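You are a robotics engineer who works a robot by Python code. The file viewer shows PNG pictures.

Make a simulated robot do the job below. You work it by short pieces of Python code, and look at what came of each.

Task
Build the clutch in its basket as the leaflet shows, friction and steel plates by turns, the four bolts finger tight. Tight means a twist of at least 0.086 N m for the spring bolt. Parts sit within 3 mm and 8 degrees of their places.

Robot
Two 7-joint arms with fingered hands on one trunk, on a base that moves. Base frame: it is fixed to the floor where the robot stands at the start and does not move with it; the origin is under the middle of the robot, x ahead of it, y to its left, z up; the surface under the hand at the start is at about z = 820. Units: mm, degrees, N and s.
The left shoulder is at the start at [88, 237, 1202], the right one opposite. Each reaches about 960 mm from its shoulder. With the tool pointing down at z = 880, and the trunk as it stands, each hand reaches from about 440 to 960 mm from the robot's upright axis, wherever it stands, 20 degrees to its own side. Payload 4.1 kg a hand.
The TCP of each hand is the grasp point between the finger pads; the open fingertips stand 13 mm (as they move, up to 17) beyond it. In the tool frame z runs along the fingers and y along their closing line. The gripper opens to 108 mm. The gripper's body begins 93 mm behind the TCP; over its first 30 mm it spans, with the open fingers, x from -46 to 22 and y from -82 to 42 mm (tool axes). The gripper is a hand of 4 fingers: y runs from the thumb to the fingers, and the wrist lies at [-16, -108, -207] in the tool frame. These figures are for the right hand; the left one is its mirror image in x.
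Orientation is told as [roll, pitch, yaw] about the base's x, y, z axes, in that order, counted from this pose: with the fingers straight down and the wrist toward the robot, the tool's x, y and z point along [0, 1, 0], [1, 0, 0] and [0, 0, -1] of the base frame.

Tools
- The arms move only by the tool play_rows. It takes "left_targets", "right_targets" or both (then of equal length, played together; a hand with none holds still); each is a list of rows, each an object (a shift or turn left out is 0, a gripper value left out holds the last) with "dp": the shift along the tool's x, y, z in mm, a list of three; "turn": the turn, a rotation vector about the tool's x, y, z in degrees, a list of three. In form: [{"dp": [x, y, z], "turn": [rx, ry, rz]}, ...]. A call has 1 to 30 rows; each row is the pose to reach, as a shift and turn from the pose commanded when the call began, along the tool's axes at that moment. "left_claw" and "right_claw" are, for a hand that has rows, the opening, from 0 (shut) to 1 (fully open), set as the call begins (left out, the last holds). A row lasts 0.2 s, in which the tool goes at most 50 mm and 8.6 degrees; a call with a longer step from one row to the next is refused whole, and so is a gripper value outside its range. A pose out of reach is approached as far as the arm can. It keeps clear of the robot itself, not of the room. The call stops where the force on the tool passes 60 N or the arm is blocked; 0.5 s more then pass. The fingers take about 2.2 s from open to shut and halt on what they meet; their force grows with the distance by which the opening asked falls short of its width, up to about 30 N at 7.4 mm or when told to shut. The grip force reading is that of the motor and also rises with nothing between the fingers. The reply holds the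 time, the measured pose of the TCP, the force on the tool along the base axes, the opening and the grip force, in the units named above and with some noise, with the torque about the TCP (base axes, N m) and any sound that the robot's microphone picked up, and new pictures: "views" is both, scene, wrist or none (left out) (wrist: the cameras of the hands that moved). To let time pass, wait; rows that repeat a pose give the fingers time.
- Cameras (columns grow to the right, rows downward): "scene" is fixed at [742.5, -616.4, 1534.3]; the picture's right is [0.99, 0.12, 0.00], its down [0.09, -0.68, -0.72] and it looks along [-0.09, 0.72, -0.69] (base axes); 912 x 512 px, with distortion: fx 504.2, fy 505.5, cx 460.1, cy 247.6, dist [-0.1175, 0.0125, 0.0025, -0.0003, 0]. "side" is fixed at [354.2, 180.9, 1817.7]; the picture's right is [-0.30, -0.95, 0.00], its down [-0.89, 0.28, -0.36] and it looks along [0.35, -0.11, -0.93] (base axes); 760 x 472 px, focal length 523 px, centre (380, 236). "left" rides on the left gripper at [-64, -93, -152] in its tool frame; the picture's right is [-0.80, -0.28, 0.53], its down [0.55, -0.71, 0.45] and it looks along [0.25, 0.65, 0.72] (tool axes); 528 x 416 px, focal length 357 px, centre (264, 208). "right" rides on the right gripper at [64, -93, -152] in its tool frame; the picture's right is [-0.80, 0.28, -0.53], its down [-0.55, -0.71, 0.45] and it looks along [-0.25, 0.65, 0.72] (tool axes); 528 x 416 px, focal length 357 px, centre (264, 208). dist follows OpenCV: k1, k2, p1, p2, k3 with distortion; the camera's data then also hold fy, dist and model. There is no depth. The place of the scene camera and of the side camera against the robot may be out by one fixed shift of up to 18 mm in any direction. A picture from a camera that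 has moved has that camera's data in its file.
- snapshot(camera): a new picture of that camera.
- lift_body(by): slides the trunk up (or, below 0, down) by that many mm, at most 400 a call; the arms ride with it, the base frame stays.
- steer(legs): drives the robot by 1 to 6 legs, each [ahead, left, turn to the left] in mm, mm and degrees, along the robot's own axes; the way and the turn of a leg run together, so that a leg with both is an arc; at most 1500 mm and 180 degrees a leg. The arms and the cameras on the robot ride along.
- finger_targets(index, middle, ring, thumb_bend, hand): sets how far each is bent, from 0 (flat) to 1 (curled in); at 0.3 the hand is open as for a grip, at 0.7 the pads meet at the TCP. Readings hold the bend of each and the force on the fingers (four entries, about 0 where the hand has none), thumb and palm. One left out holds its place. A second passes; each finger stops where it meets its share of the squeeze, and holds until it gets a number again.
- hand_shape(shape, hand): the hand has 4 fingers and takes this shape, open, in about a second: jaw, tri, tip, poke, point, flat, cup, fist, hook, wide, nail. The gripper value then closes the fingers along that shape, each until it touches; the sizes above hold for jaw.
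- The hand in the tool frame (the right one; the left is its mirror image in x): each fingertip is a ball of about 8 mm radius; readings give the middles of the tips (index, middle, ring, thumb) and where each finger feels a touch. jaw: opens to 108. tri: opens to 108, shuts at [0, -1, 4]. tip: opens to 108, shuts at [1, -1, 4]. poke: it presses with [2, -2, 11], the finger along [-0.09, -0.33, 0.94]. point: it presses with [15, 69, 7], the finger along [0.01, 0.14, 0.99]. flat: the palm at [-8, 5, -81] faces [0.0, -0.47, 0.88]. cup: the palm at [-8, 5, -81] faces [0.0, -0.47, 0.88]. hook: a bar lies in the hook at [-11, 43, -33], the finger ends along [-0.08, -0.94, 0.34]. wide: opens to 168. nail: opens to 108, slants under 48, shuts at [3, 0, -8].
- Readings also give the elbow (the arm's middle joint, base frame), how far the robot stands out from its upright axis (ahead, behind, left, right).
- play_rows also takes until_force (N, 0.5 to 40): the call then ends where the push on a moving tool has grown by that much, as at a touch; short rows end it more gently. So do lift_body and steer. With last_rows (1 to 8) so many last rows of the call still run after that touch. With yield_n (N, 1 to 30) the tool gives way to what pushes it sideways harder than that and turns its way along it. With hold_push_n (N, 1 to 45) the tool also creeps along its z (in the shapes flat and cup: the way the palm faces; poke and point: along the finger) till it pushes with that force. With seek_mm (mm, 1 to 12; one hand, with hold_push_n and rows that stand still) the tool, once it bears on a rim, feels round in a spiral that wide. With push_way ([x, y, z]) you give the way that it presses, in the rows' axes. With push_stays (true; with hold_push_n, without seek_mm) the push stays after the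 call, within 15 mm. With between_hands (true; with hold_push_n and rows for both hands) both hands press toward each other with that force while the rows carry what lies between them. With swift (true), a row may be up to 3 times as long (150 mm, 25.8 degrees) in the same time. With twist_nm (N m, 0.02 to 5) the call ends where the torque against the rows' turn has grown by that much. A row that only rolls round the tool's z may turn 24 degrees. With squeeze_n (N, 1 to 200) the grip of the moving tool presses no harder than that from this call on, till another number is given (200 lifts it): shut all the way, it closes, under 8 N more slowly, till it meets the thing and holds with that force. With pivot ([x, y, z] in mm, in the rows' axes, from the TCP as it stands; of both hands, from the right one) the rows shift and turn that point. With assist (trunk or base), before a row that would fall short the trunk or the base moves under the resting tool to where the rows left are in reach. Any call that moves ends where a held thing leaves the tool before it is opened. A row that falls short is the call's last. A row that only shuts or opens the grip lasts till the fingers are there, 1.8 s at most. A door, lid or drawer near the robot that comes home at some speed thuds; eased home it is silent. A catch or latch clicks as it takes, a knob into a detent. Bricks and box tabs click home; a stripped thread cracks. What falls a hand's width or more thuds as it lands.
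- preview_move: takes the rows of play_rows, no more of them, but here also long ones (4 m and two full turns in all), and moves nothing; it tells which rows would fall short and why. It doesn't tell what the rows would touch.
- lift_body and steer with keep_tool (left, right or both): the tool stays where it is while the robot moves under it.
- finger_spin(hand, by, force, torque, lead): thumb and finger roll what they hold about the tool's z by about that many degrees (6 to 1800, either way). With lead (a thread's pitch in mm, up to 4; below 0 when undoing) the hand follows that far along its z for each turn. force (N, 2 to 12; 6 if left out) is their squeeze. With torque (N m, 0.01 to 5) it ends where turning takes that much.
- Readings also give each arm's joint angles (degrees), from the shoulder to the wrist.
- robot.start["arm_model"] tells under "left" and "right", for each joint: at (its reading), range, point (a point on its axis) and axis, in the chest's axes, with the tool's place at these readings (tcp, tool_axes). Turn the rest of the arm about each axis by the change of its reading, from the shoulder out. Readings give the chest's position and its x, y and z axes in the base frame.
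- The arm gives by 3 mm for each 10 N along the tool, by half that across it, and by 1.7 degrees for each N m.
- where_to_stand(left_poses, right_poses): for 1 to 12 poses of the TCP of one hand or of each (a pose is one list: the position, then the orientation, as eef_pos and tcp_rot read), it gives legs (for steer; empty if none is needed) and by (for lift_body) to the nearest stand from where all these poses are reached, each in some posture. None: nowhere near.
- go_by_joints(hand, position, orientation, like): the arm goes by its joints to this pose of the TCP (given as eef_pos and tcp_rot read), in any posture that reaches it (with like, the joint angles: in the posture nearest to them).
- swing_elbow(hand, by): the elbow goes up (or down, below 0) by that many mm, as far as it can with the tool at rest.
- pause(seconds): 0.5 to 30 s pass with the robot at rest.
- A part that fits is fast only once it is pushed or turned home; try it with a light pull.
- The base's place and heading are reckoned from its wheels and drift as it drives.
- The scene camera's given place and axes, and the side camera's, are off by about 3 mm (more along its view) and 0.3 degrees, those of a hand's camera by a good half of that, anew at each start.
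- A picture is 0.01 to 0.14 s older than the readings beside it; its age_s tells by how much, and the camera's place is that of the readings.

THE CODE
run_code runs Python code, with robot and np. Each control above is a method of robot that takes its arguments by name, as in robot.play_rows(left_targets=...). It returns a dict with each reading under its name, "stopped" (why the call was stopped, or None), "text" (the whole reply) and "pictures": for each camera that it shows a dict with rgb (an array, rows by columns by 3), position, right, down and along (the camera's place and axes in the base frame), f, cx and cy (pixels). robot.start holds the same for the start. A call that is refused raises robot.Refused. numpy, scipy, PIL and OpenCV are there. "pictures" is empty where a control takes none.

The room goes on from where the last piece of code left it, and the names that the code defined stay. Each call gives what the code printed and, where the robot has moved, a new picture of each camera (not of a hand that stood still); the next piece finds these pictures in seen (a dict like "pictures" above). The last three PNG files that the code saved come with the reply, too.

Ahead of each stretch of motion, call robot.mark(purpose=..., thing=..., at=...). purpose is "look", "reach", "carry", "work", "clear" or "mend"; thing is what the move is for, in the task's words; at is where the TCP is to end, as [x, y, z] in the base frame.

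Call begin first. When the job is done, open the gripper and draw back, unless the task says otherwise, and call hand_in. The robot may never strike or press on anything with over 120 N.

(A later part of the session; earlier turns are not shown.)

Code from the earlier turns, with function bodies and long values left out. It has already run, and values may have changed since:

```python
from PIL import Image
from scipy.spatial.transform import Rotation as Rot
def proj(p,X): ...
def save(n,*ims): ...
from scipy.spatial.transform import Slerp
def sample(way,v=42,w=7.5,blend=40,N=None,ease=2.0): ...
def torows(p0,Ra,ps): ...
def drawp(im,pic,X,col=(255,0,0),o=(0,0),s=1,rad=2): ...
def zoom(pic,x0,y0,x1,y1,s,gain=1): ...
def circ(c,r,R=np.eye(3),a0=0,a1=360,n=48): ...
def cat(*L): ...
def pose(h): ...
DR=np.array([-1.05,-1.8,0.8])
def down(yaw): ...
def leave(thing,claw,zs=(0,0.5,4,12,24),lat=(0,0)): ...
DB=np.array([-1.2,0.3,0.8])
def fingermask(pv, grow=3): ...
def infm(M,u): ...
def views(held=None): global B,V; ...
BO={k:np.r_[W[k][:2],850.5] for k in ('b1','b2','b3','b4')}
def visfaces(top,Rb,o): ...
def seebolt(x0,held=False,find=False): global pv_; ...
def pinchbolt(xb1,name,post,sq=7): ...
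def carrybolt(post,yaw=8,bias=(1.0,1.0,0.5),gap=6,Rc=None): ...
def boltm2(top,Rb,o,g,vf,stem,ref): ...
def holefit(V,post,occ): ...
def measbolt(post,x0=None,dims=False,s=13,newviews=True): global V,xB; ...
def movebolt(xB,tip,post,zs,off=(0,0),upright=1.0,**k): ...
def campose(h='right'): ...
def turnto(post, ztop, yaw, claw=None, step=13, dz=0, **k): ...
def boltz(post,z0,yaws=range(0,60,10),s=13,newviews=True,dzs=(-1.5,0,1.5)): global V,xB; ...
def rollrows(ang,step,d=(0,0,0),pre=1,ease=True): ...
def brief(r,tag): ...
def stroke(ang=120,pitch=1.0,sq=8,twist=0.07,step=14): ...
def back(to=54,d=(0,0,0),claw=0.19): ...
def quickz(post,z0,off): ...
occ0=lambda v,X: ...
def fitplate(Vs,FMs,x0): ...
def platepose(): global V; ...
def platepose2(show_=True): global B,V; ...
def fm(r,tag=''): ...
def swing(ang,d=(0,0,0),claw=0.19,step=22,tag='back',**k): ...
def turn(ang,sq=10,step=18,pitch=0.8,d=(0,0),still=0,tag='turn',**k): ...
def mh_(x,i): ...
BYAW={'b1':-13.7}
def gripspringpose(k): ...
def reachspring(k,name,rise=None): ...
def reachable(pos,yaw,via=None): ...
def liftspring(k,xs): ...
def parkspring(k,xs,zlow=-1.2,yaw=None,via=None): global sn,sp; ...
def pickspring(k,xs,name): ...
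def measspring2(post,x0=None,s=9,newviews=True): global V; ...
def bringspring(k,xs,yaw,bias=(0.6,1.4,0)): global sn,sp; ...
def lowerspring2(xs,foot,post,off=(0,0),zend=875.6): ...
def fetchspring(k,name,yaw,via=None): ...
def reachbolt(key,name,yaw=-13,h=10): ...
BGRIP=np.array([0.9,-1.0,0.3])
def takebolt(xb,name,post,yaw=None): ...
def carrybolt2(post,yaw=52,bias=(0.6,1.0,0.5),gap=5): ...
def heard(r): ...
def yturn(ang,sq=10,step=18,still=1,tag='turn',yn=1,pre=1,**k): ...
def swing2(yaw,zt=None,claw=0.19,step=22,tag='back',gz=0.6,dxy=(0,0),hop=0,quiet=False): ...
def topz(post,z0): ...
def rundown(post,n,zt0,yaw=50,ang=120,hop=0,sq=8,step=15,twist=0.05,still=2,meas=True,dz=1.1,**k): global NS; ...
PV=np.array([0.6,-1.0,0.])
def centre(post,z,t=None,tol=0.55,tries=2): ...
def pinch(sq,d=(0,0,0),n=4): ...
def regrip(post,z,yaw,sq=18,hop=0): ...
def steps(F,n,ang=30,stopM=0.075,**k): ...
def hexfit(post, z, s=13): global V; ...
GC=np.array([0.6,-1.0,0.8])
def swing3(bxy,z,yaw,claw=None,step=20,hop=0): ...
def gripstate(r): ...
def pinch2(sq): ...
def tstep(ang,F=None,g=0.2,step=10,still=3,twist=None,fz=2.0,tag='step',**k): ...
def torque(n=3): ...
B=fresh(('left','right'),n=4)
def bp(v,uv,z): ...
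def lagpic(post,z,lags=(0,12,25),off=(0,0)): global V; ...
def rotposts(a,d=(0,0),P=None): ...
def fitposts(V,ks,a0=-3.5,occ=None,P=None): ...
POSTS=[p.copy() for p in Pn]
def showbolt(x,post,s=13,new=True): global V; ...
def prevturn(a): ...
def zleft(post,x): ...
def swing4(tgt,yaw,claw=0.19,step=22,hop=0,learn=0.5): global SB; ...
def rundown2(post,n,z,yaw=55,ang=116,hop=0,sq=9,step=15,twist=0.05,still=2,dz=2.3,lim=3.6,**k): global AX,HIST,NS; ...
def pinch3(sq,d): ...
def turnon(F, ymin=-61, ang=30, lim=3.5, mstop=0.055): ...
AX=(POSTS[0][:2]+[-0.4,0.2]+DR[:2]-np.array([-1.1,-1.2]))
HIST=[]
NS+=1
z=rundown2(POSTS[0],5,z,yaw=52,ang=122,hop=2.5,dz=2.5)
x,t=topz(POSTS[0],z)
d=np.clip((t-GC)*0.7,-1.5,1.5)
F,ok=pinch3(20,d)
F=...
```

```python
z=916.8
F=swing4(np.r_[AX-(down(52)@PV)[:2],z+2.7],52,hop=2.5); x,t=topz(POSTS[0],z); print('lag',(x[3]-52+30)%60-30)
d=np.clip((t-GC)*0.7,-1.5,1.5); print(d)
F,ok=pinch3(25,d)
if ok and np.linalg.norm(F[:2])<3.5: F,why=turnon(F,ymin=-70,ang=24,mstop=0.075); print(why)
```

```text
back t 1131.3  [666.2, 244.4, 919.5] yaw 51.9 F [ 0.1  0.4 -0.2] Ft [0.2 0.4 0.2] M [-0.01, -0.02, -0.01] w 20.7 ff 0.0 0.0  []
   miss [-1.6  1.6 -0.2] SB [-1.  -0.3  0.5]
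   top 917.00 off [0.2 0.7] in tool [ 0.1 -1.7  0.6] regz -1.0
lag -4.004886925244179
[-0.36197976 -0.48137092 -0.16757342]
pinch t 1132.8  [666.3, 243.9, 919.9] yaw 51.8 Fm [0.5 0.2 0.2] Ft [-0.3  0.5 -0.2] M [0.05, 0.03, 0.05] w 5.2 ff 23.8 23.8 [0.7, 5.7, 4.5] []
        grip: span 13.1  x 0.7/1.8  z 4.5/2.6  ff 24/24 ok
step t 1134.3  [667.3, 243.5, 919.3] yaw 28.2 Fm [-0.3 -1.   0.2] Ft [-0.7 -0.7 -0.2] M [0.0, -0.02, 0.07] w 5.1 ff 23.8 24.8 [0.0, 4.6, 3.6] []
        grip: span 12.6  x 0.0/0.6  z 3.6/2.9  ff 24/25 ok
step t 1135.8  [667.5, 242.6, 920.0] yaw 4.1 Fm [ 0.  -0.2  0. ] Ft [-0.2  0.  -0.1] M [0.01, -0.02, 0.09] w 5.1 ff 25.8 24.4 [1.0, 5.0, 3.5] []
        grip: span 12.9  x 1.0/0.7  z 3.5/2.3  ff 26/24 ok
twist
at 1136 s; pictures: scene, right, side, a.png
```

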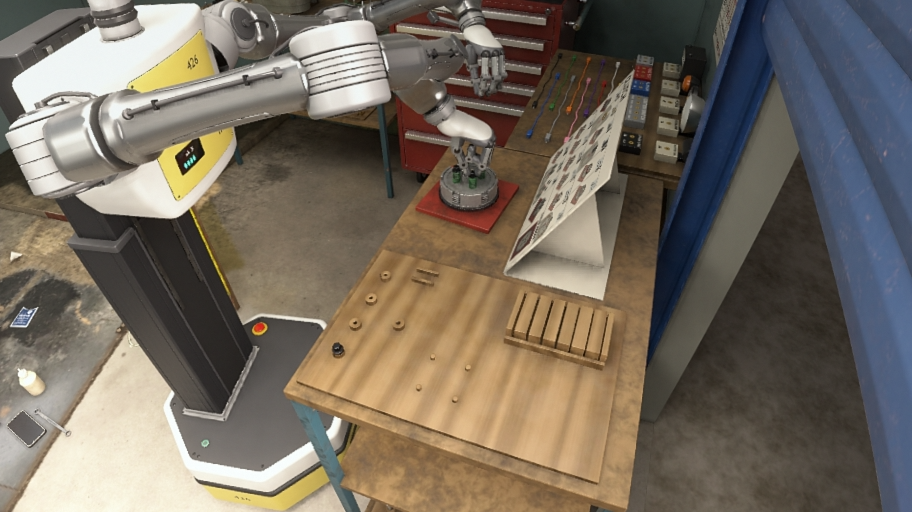

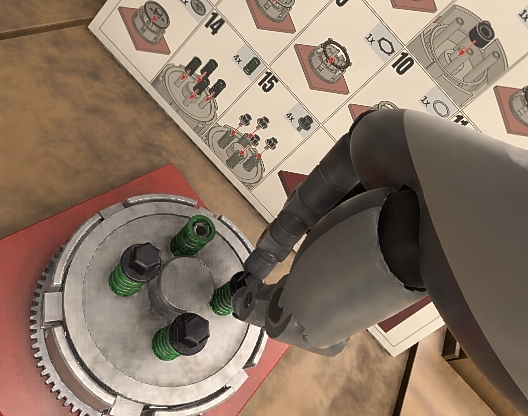

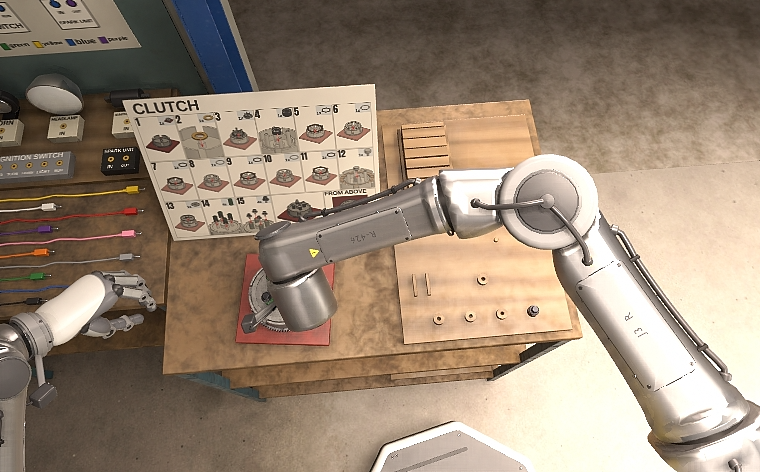

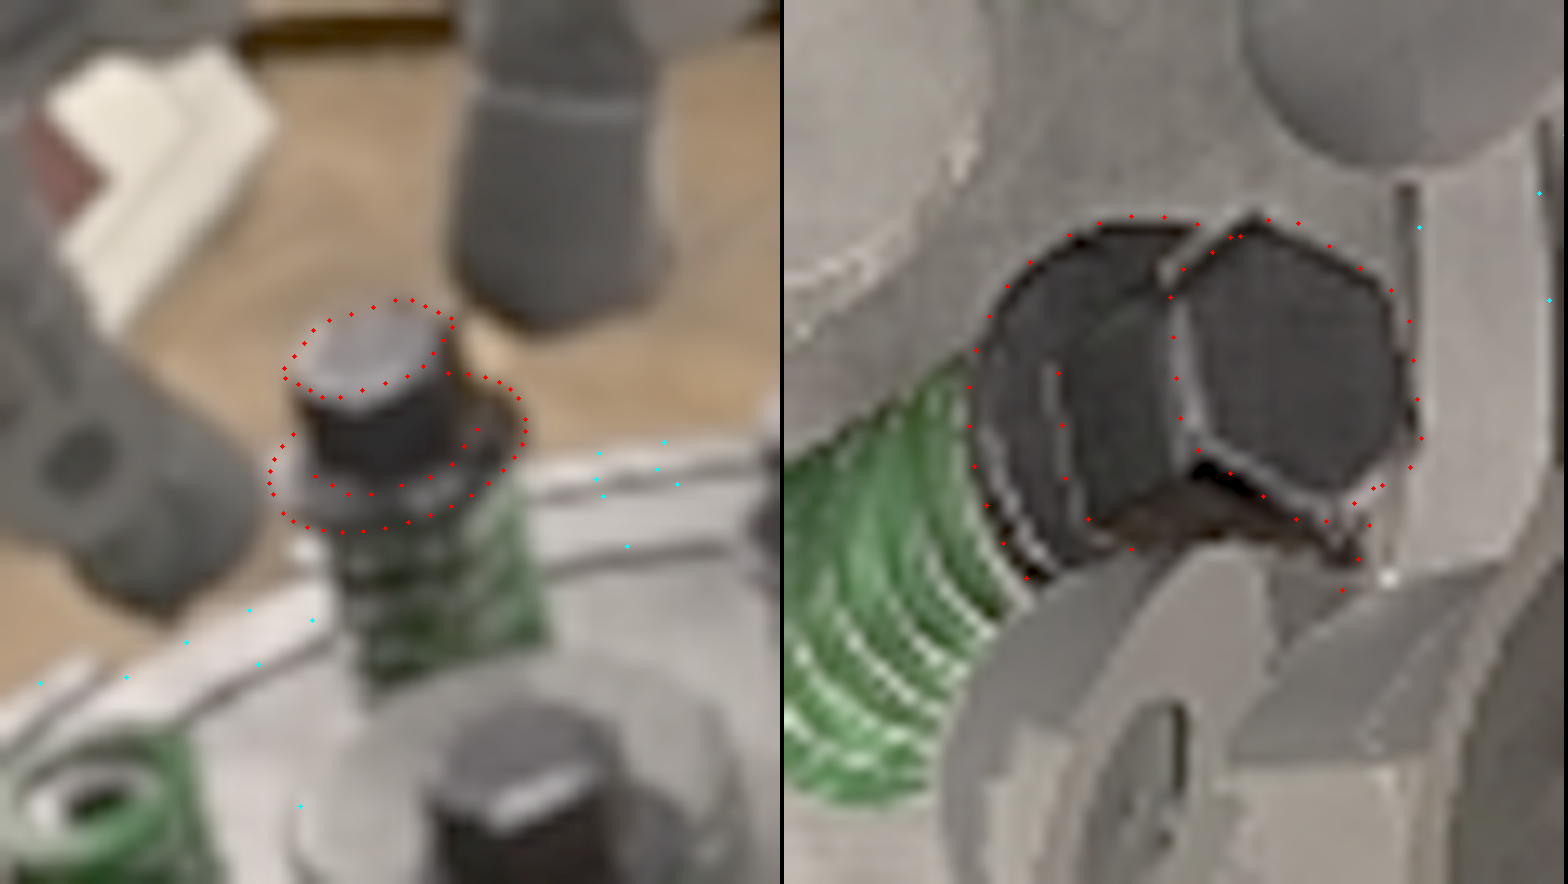

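```python
F,ok=tstep(22,F,step=6,still=2,fz=1.0); m=torque(2)
lagpic(POSTS[0],916.7,off=np.array([0.3,0.7]))
```

```text
step t 1137.5  [667.3, 242.2, 919.9] yaw -17.8 Fm [-0.7 -2.   0.8] Ft [-2.1 -0.  -0.8] M [-0.02, -0.01, 0.17] w 5.1 ff 25.6 26.7 [1.0, 5.2, 3.8] []
        grip: span 13.2  x 1.0/2.1  z 3.8/3.1  ff 26/27 ok
        Mz [0.17, 0.21, 0.19] mean 0.190 t 1138.9
at 1139 s; pictures: scene, right, side, a.png
```

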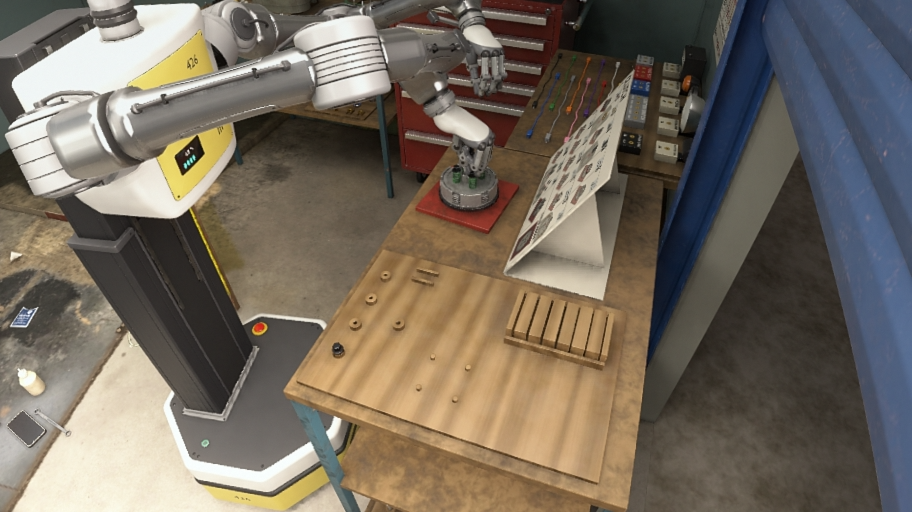

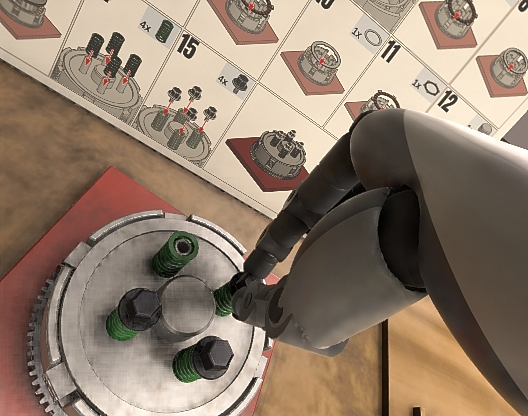

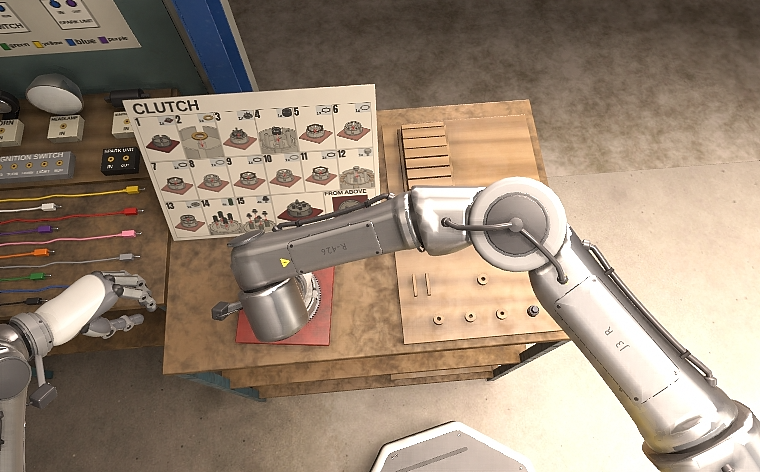

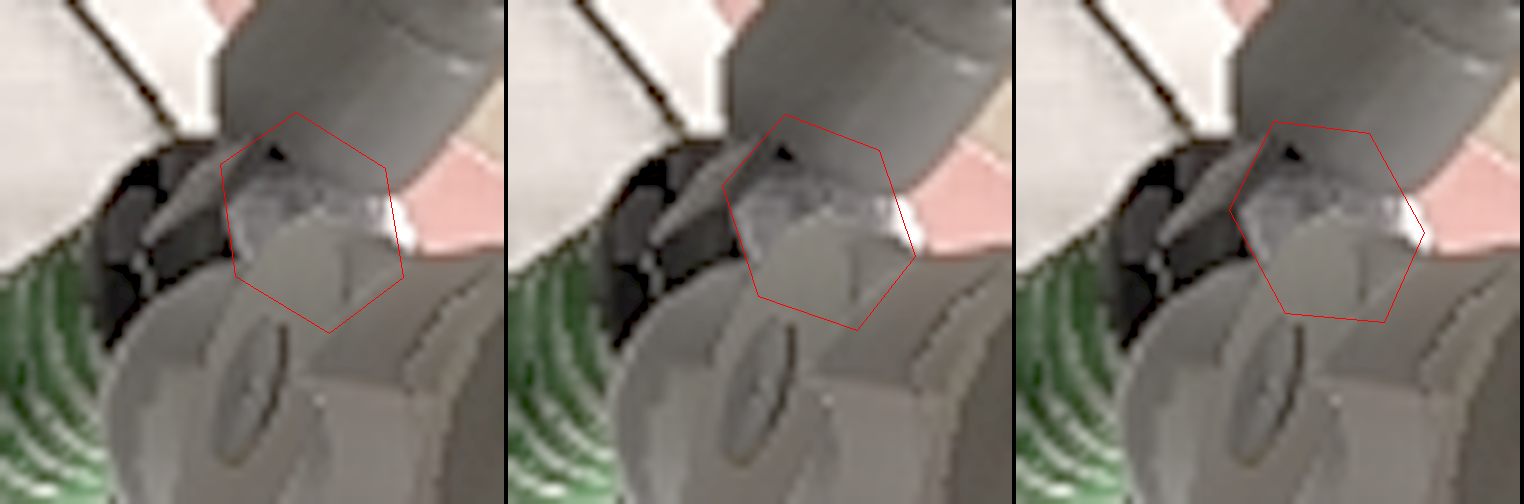

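```python
r=leave('spring bolt 3',0.19,zs=(0,0,1.5,7,17)); print(heard(r))
ONPOST=[(POSTS[k],9.6 if k in(0,1,3) else 8.2,916.4 if k in(0,1,3) else 905.6) for k in range(4)]
V=views(None); FM=fingermask(B['right'],1)
print(holefit(V,POSTS[2],lambda i,X,u:infm(FM,u) if i==1 else np.zeros(len(u),bool)).round(2).tolist())
xq=fitposts(V,[(2,),(2,)],1.0,P=POSTS); print('hub turn, shift',xq.round(2)); P2=rotposts(xq[0],xq[1:],POSTS)[2]; print(P2-POSTS[2])
ims=[]
for v in V:
    u=proj(v,np.array([P2]))[0].round().astype(int); b=(u[0]-25,u[1]-25,u[0]+25,u[1]+25); im=zoom(v,*b,12,1.5)
    drawp(im,v,cat(circ(P2,4.5,n=16),circ(P2,2.75,n=12))[0],(255,255,0),b[:2],12,2); ims.append(im)
save('a.png',*ims)
p,R=pose('right')
for yw in (-11,-20):
    Rg=down(yw); pg=np.r_[BO['b4'][:2]+DB[:2],852.8]-Rg@BGRIP
    ps=sample([(p,R),(p+[-30,-80,10],R),(pg+[8,18,38],Rg),(pg,Rg),(pg+[0,0,35],Rg)],v=45,w=8,blend=5)
    print(yw,robot.preview_move(right_targets=torows(p,R,ps))['text'][:300])
```

```text
t 1141.2 stop None | right [668.2, 242.6, 935.2] [0.3, -0.2, -18.2] F [0.3, -0.7, -0.3] M [-0.02, 0.03, 0.02] w 19.8 gf 0.1 [0.0, 0.1, 0.1, 0.0, 0.1, 0.0]
    ["right joints allow a turn about the tool's z of: [60.0, -80.0]"]
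[]
reg [[-1.5, -2.9, -0.6], [-1.2, -3.0, -0.5]] [226, 265]
[[-0.54, 0.36], [0.28, 0.1]]
hub turn, shift [ 0.93  0.01 -0.  ]
[-0.15765129  0.42127304  0.        ]
-11 right hand would fall short: row 13, 14 (row 13: joint 4 at its end (1 is at the shoulder); short by 13.0 mm and 0.0 degrees; the last pose is in reach with the trunk moved by -50.0 mm; with assist the robot looks for a place from which the rows are in reach)
right fingertips at the last pose, as no
-20 right hand would fall short: row 14 (row 14: joint 4 at its end (1 is at the shoulder); short by 9.0 mm and 0.0 degrees; the last pose is in reach with the trunk moved by 50.0 mm; with assist the robot looks for a place from which the rows are in reach)
right fingertips at the last pose, as now bent
at 1141 s; pictures: scene, right, side, a.png
```

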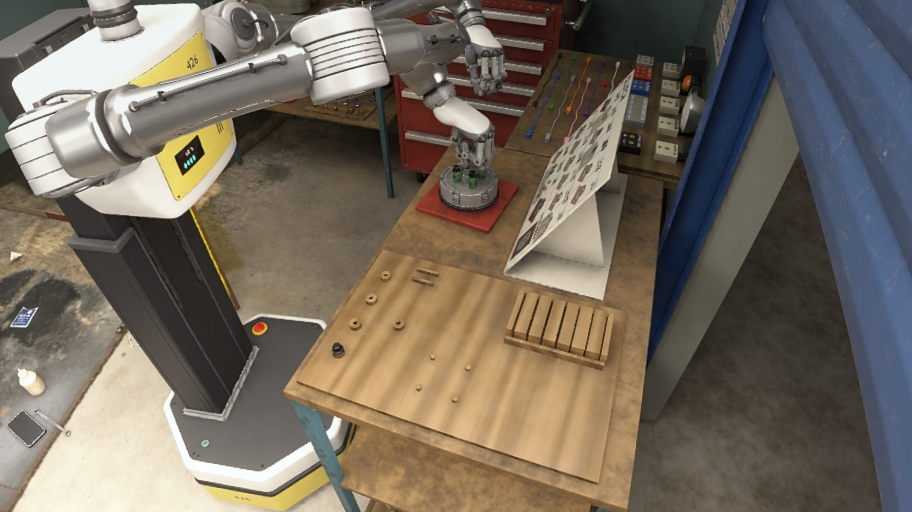

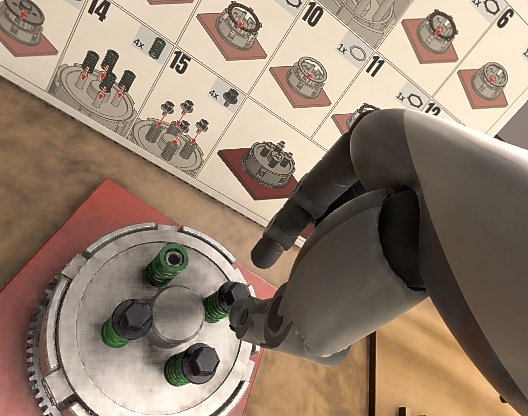

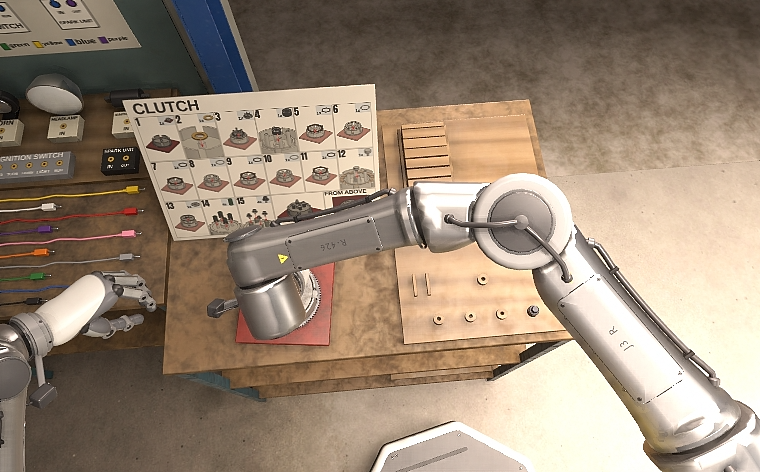

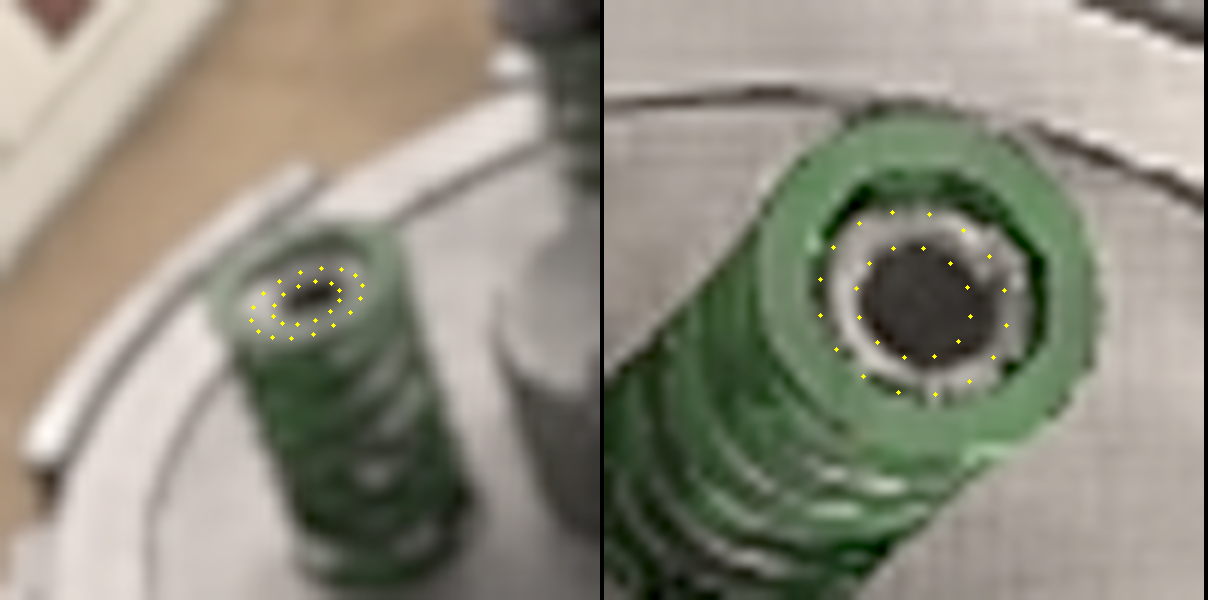

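```python
p,R=pose('right')
for yw in (49,):
    Rg=down(yw); pg=np.r_[BO['b4'][:2]+DB[:2],852.8]-Rg@BGRIP; hov=pg+[0,0,10]; d=(hov-p)*[1,1,0]; d/=np.linalg.norm(d); sl=Slerp([0,1],Rot.from_matrix([R,Rg])); zt=max(p[2]+10,944)
    way=[(np.r_[(p+d*8)[:2],zt],sl(.04).as_matrix()),(np.r_[(p+d*90)[:2],zt],sl(.35).as_matrix()),(hov-d*20+[0,0,28],Rg),(hov,Rg)]
    ps=sample([(p,R)]+way,v=45,w=8,blend=[10,50,22],ease=2.5); ps+=[(pg,Rg),(pg+[0,0,35],Rg)]
    hv=POSTS[2]*[1,1,0]+DR+[0,0,934]
    ps+=[(pg+[18,41,100],Rg),(hv+[0,0,19],Rg),(hv,Rg)]
    print(yw,len(ps),robot.preview_move(right_targets=torows(p,R,ps))['text'][:700])
```

```text
49 19 every row is in reach
right fingertips at the last pose, as now bent (base frame): [[691.0, 292.0, 930.0], [685.0, 268.0, 986.0], [696.0, 254.0, 995.0], [669.0, 262.0, 932.0]]
at 1141 s; pictures: scene, side
```

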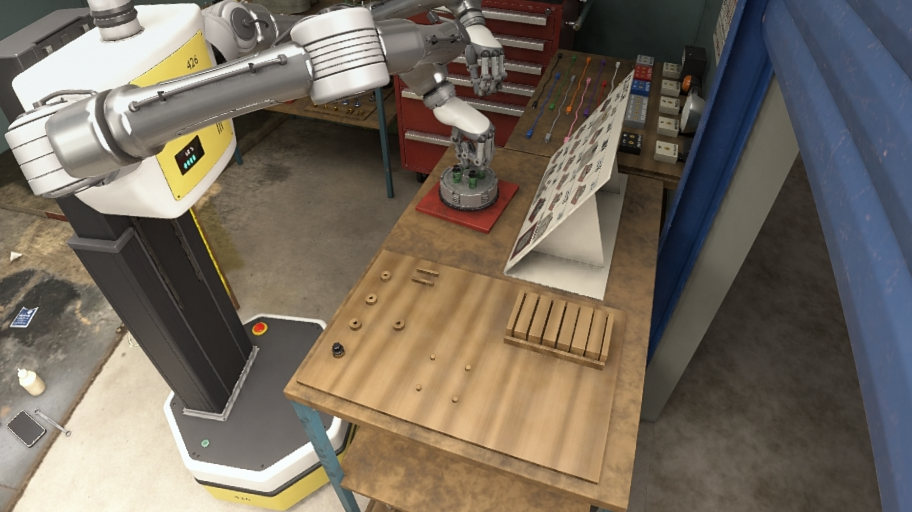

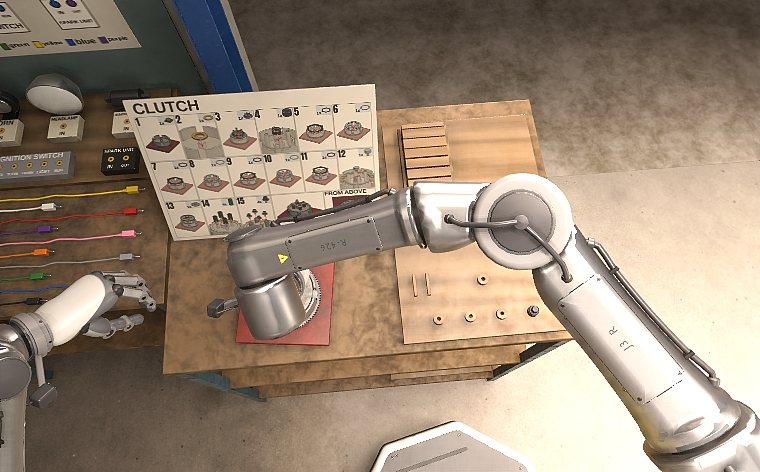

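```python
BYAW['b4']=49.5
xb=reachbolt('b4','spring bolt 4',yaw=49)
```

```text
14 {'hand-leaflet': 149, 'hand-rack': 994, 'hand-table': -6, 'hand-lefthand': 146, 'hand-posts': 31}
every row is in reach
t 1144.9 stop None | right [488.6, -168.9, 864.1] [0.2, 0.3, 49.0] F [-0.8, 0.2, 0.6] M [0.02, 0.0, -0.03] w 23.9 gf 0.0 [0.0, 0.1, 0.0, 0.0, 0.0, 0.0]
    ["right joints allow a turn about the tool's z of: [30.0, -30.0]"]
[[0.5, 20.6, 4.9], [-9.6, -4.0, -51.2], [-27.5, -6.7, -60.1], [-1.3, -21.2, 2.5]] [98.2, 81.2, -124.8, 132.7, -133.9, 19.3, -132.4] [357.9, -484.3, 1308.2]
bolt [ 488.37 -170.35  852.8     0.      0.     49.97] score 37.4 top in tool [ 0.08 -0.55 10.44]
at 1145 s; pictures: scene, right, side, a.png
```

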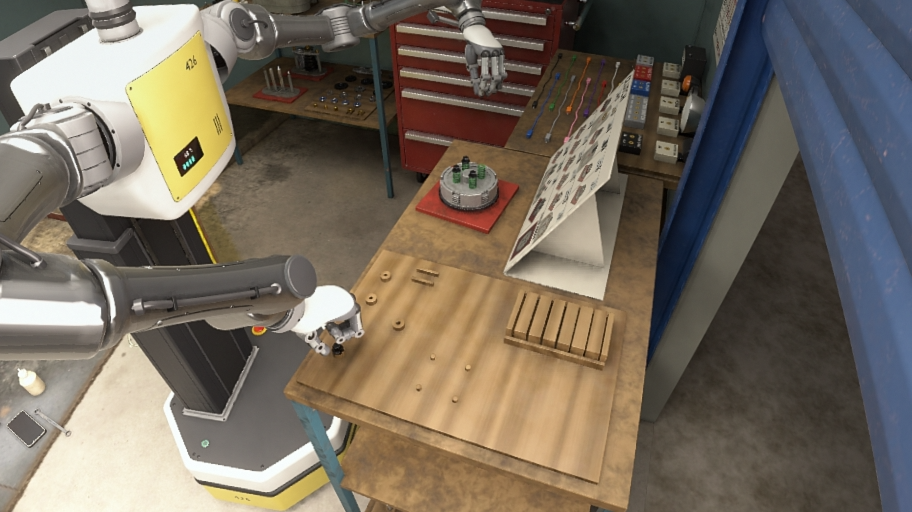

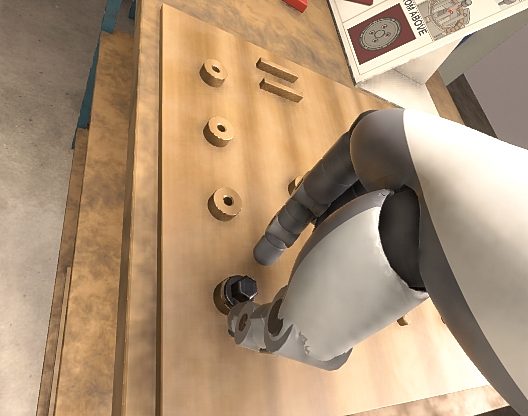

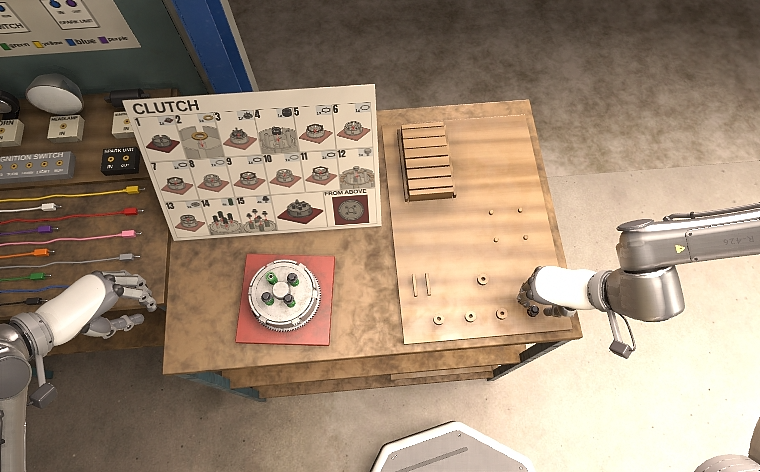

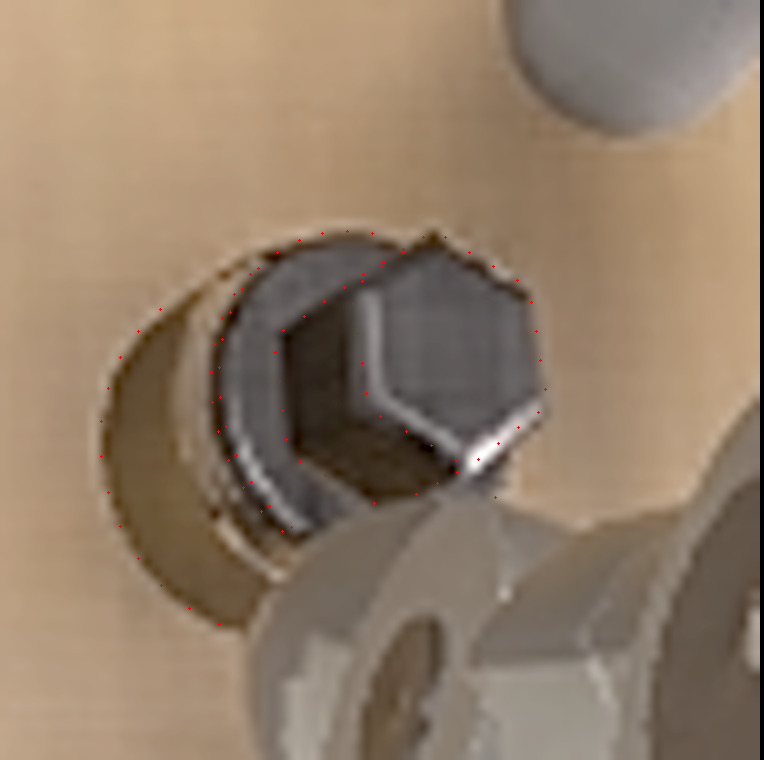

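```python
xb=takebolt(xb,'spring bolt 4',POSTS[2],yaw=48.5)
```

```text
t 1146.1 stop None | right [489.7, -170.7, 854.4] [-0.2, 0.0, 48.6] F [-0.7, 0.0, -0.6] M [0.01, 0.02, 0.03] w 23.9 gf 0.1 [0.0, 0.1, 0.0, 0.1, 0.1, 0.0]
    ["right joints allow a turn about the tool's z of: [40.0, -20.0]"]
bolt [ 488.9  -171.24  852.8     0.      0.     50.37] score 37.3 top in tool [ 0.97 -1.15  1.47]
d [ 0.07 -0.15  1.37]
t 1147.1 stop None | right [490.0, -169.7, 853.1] [-0.1, -0.1, 48.6] F [0.2, -0.3, 0.2] M [0.01, -0.01, -0.04] w 8.4 gf 6.2 [2.6, 0.0, 0.0, 0.1, 2.5, 0.0]
    ["right joints allow a turn about the tool's z of: [40.0, -20.0]"]
[[1.7, 11.2, 3.9], [-9.6, -4.0, -51.2], [-27.5, -6.7, -60.1], [0.8, -14.6, 3.4]]
top z in tool 0.4880901285517903
t 1148.5 stop None | right [491.3, -171.6, 887.2] [-0.2, -0.1, 48.6] F [-0.2, -0.3, -1.0] M [0.0, 0.02, -0.02] w 8.0 gf 6.5 [6.3, 0.1, 0.0, 0.1, 6.4, 0.1]
    ["right joints allow a turn about the tool's z of: [30.0, -10.0]"]
[[1.8, 10.2, 4.7], [-9.1, -2.8, -62.5], [-27.1, -4.7, -70.8], [0.8, -14.6, 3.4]]
bolt [ 488.99 -171.62  886.32   -3.23    3.99   50.01] score 36.0 top in tool [ 1.24 -1.05  0.49]
at 1149 s; pictures: scene, right, side, a.png
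```

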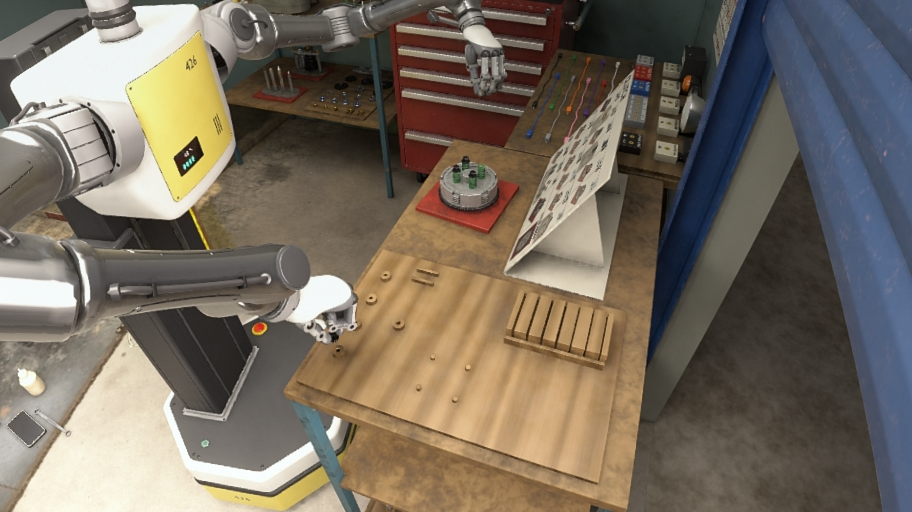

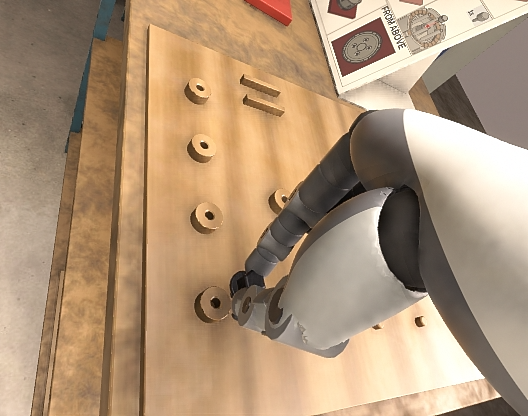

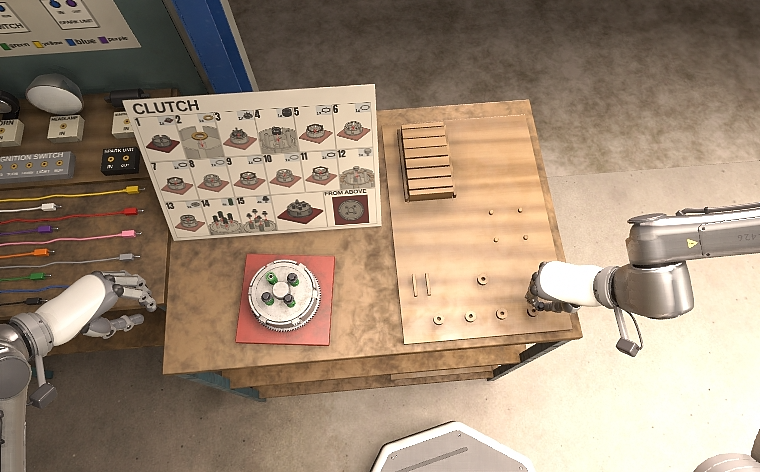

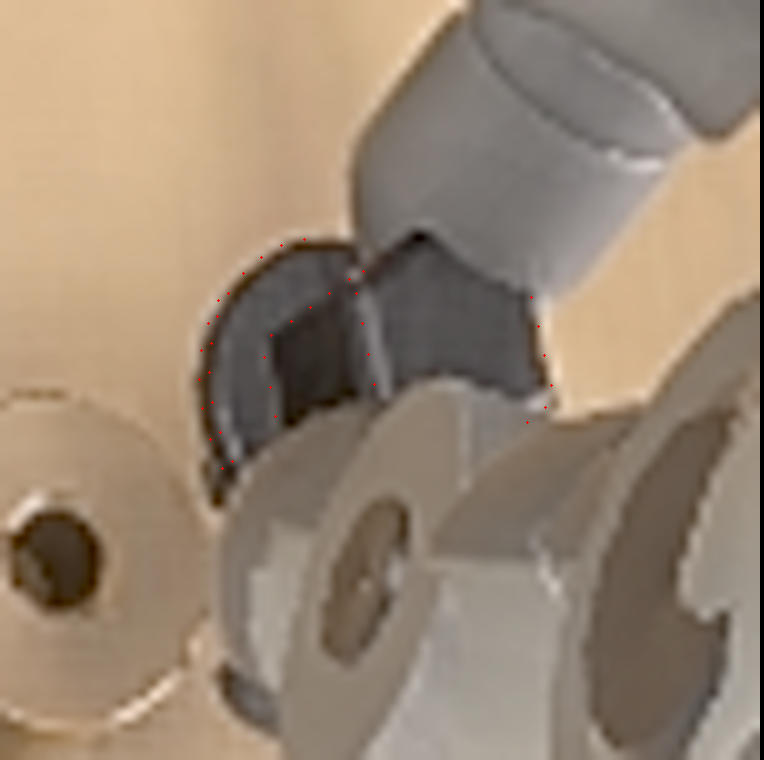

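```python
r=carrybolt2(POSTS[2],yaw=50,bias=(1.6,1.2,0.8)); print(heard(r))
xB,tip=measbolt(POSTS[2])
```

```text
14 {'hand-leaflet': 140, 'hand-rack': 1029, 'hand-table': 32, 'hand-lefthand': 117, 'hand-posts': 21}
every row is in reach
t 1152.4 stop None | right [683.1, 280.0, 936.2] [0.0, 0.0, 50.1] F [0.2, -0.1, -0.4] M [0.01, 0.01, 0.04] w 8.1 gf 7.1 [6.4, 0.1, 0.1, 0.0, 6.3, 0.0]
    ["right joints allow a turn about the tool's z of: [60.0, -10.0]"]
[[1.8, 10.2, 4.7], [-9.1, -2.8, -62.5], [-27.1, -4.7, -70.8], [0.8, -14.6, 3.4]] [105.9, 16.0, -104.1, 71.4, -83.6, 31.5, -148.8] [534.3, -104.2, 1288.2]
[]
reg [[-1.2, -3.0, -0.9], [-1.6, -0.5, -0.0]] [223, 264]
x [680.36 279.64 934.68  -4.24   2.1   50.57] score 59.1
top [ -1.54   0.43 934.68] tip [ -2.38  -1.26 911.86] top in tool [ 1.06 -2.23  0.22]
hole [[-0.61, 0.17], [-0.37, 0.31]]
at 1152 s; pictures: scene, right, side, a.png
```

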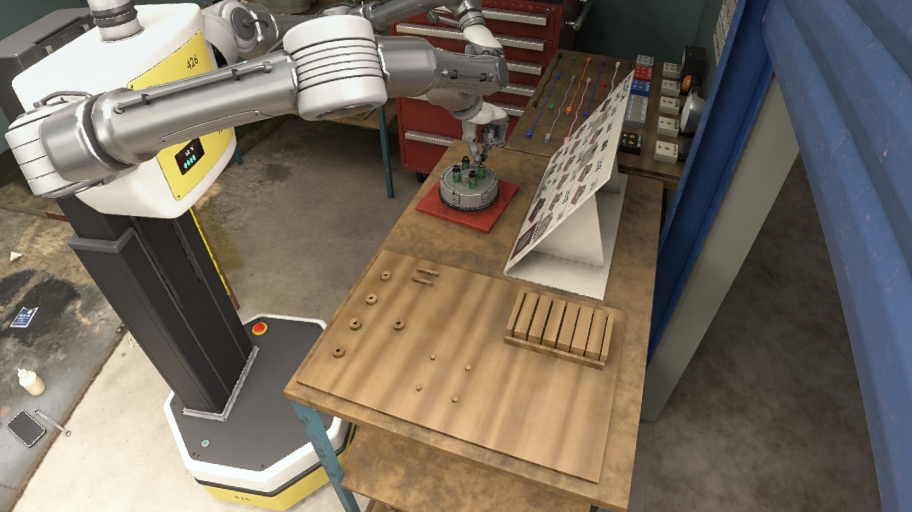

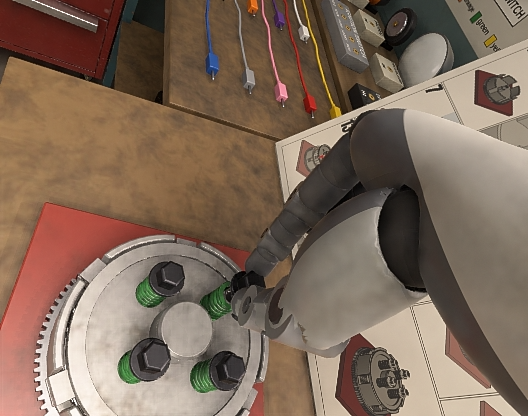

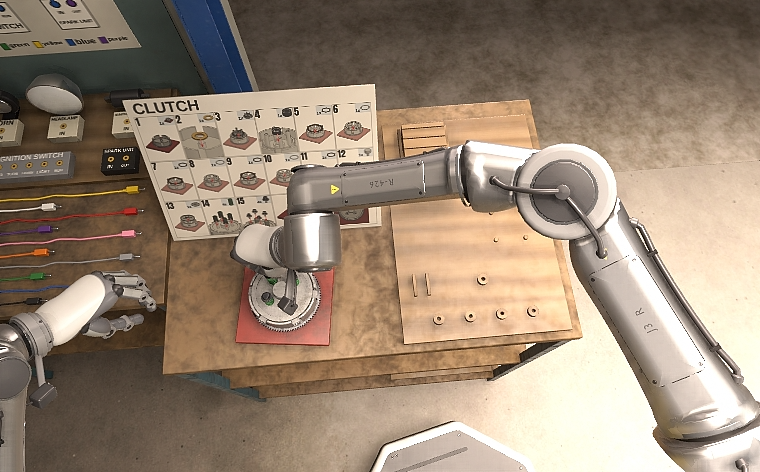

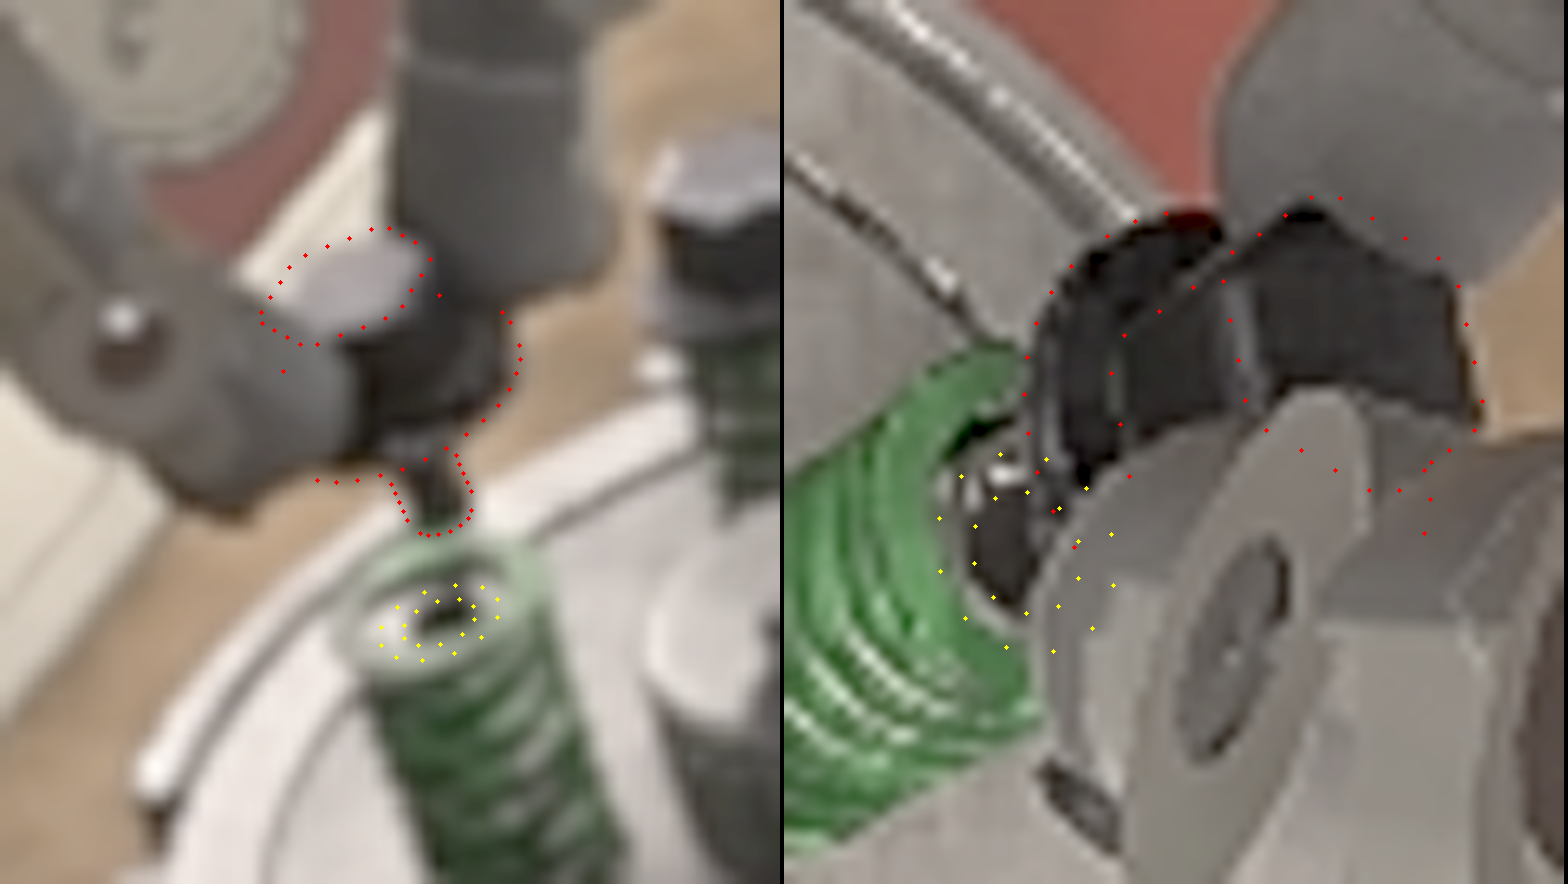

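```python
hoff=np.array([-0.45,0.2])
x0=movebolt(xB,tip,POSTS[2],(909.5,906.8,904.9),off=hoff,upright=0.3,until_force=2)
showbolt(x0,POSTS[2]); imA=np.array(Image.open('a.png'))
xB,tip=measbolt(POSTS[2],x0,newviews=False); Image.fromarray(imA).save('b.png')
```

```text
t 1153.9 stop None | right [683.9, 279.9, 929.7] [0.1, -1.3, 50.1] F [-0.5, 0.3, 0.2] M [0.01, -0.05, 0.03] w 8.1 gf 6.4 [6.3, 0.0, 0.0, 0.0, 6.3, 0.0]
    ["right joints allow a turn about the tool's z of: [70.0, -10.0]"]
moved [ 1.47  0.46 -6.07]
reg [[-1.3, -2.7, -0.6], [-2.6, -1.3, -1.1]] [218, 265]
top [ -0.06   0.89 928.56] tip [ -0.58  -0.36 905.7 ] tilt [-3.1  1.3]
x [682.01 279.7  927.76  -1.34   2.75  48.62] score 58.5
top [  0.1    0.49 927.76] tip [ -1.    -0.04 904.89] top in tool [ 0.5  -1.17 -0.01]
at 1154 s; pictures: scene, right, side, a.png, b.png
```

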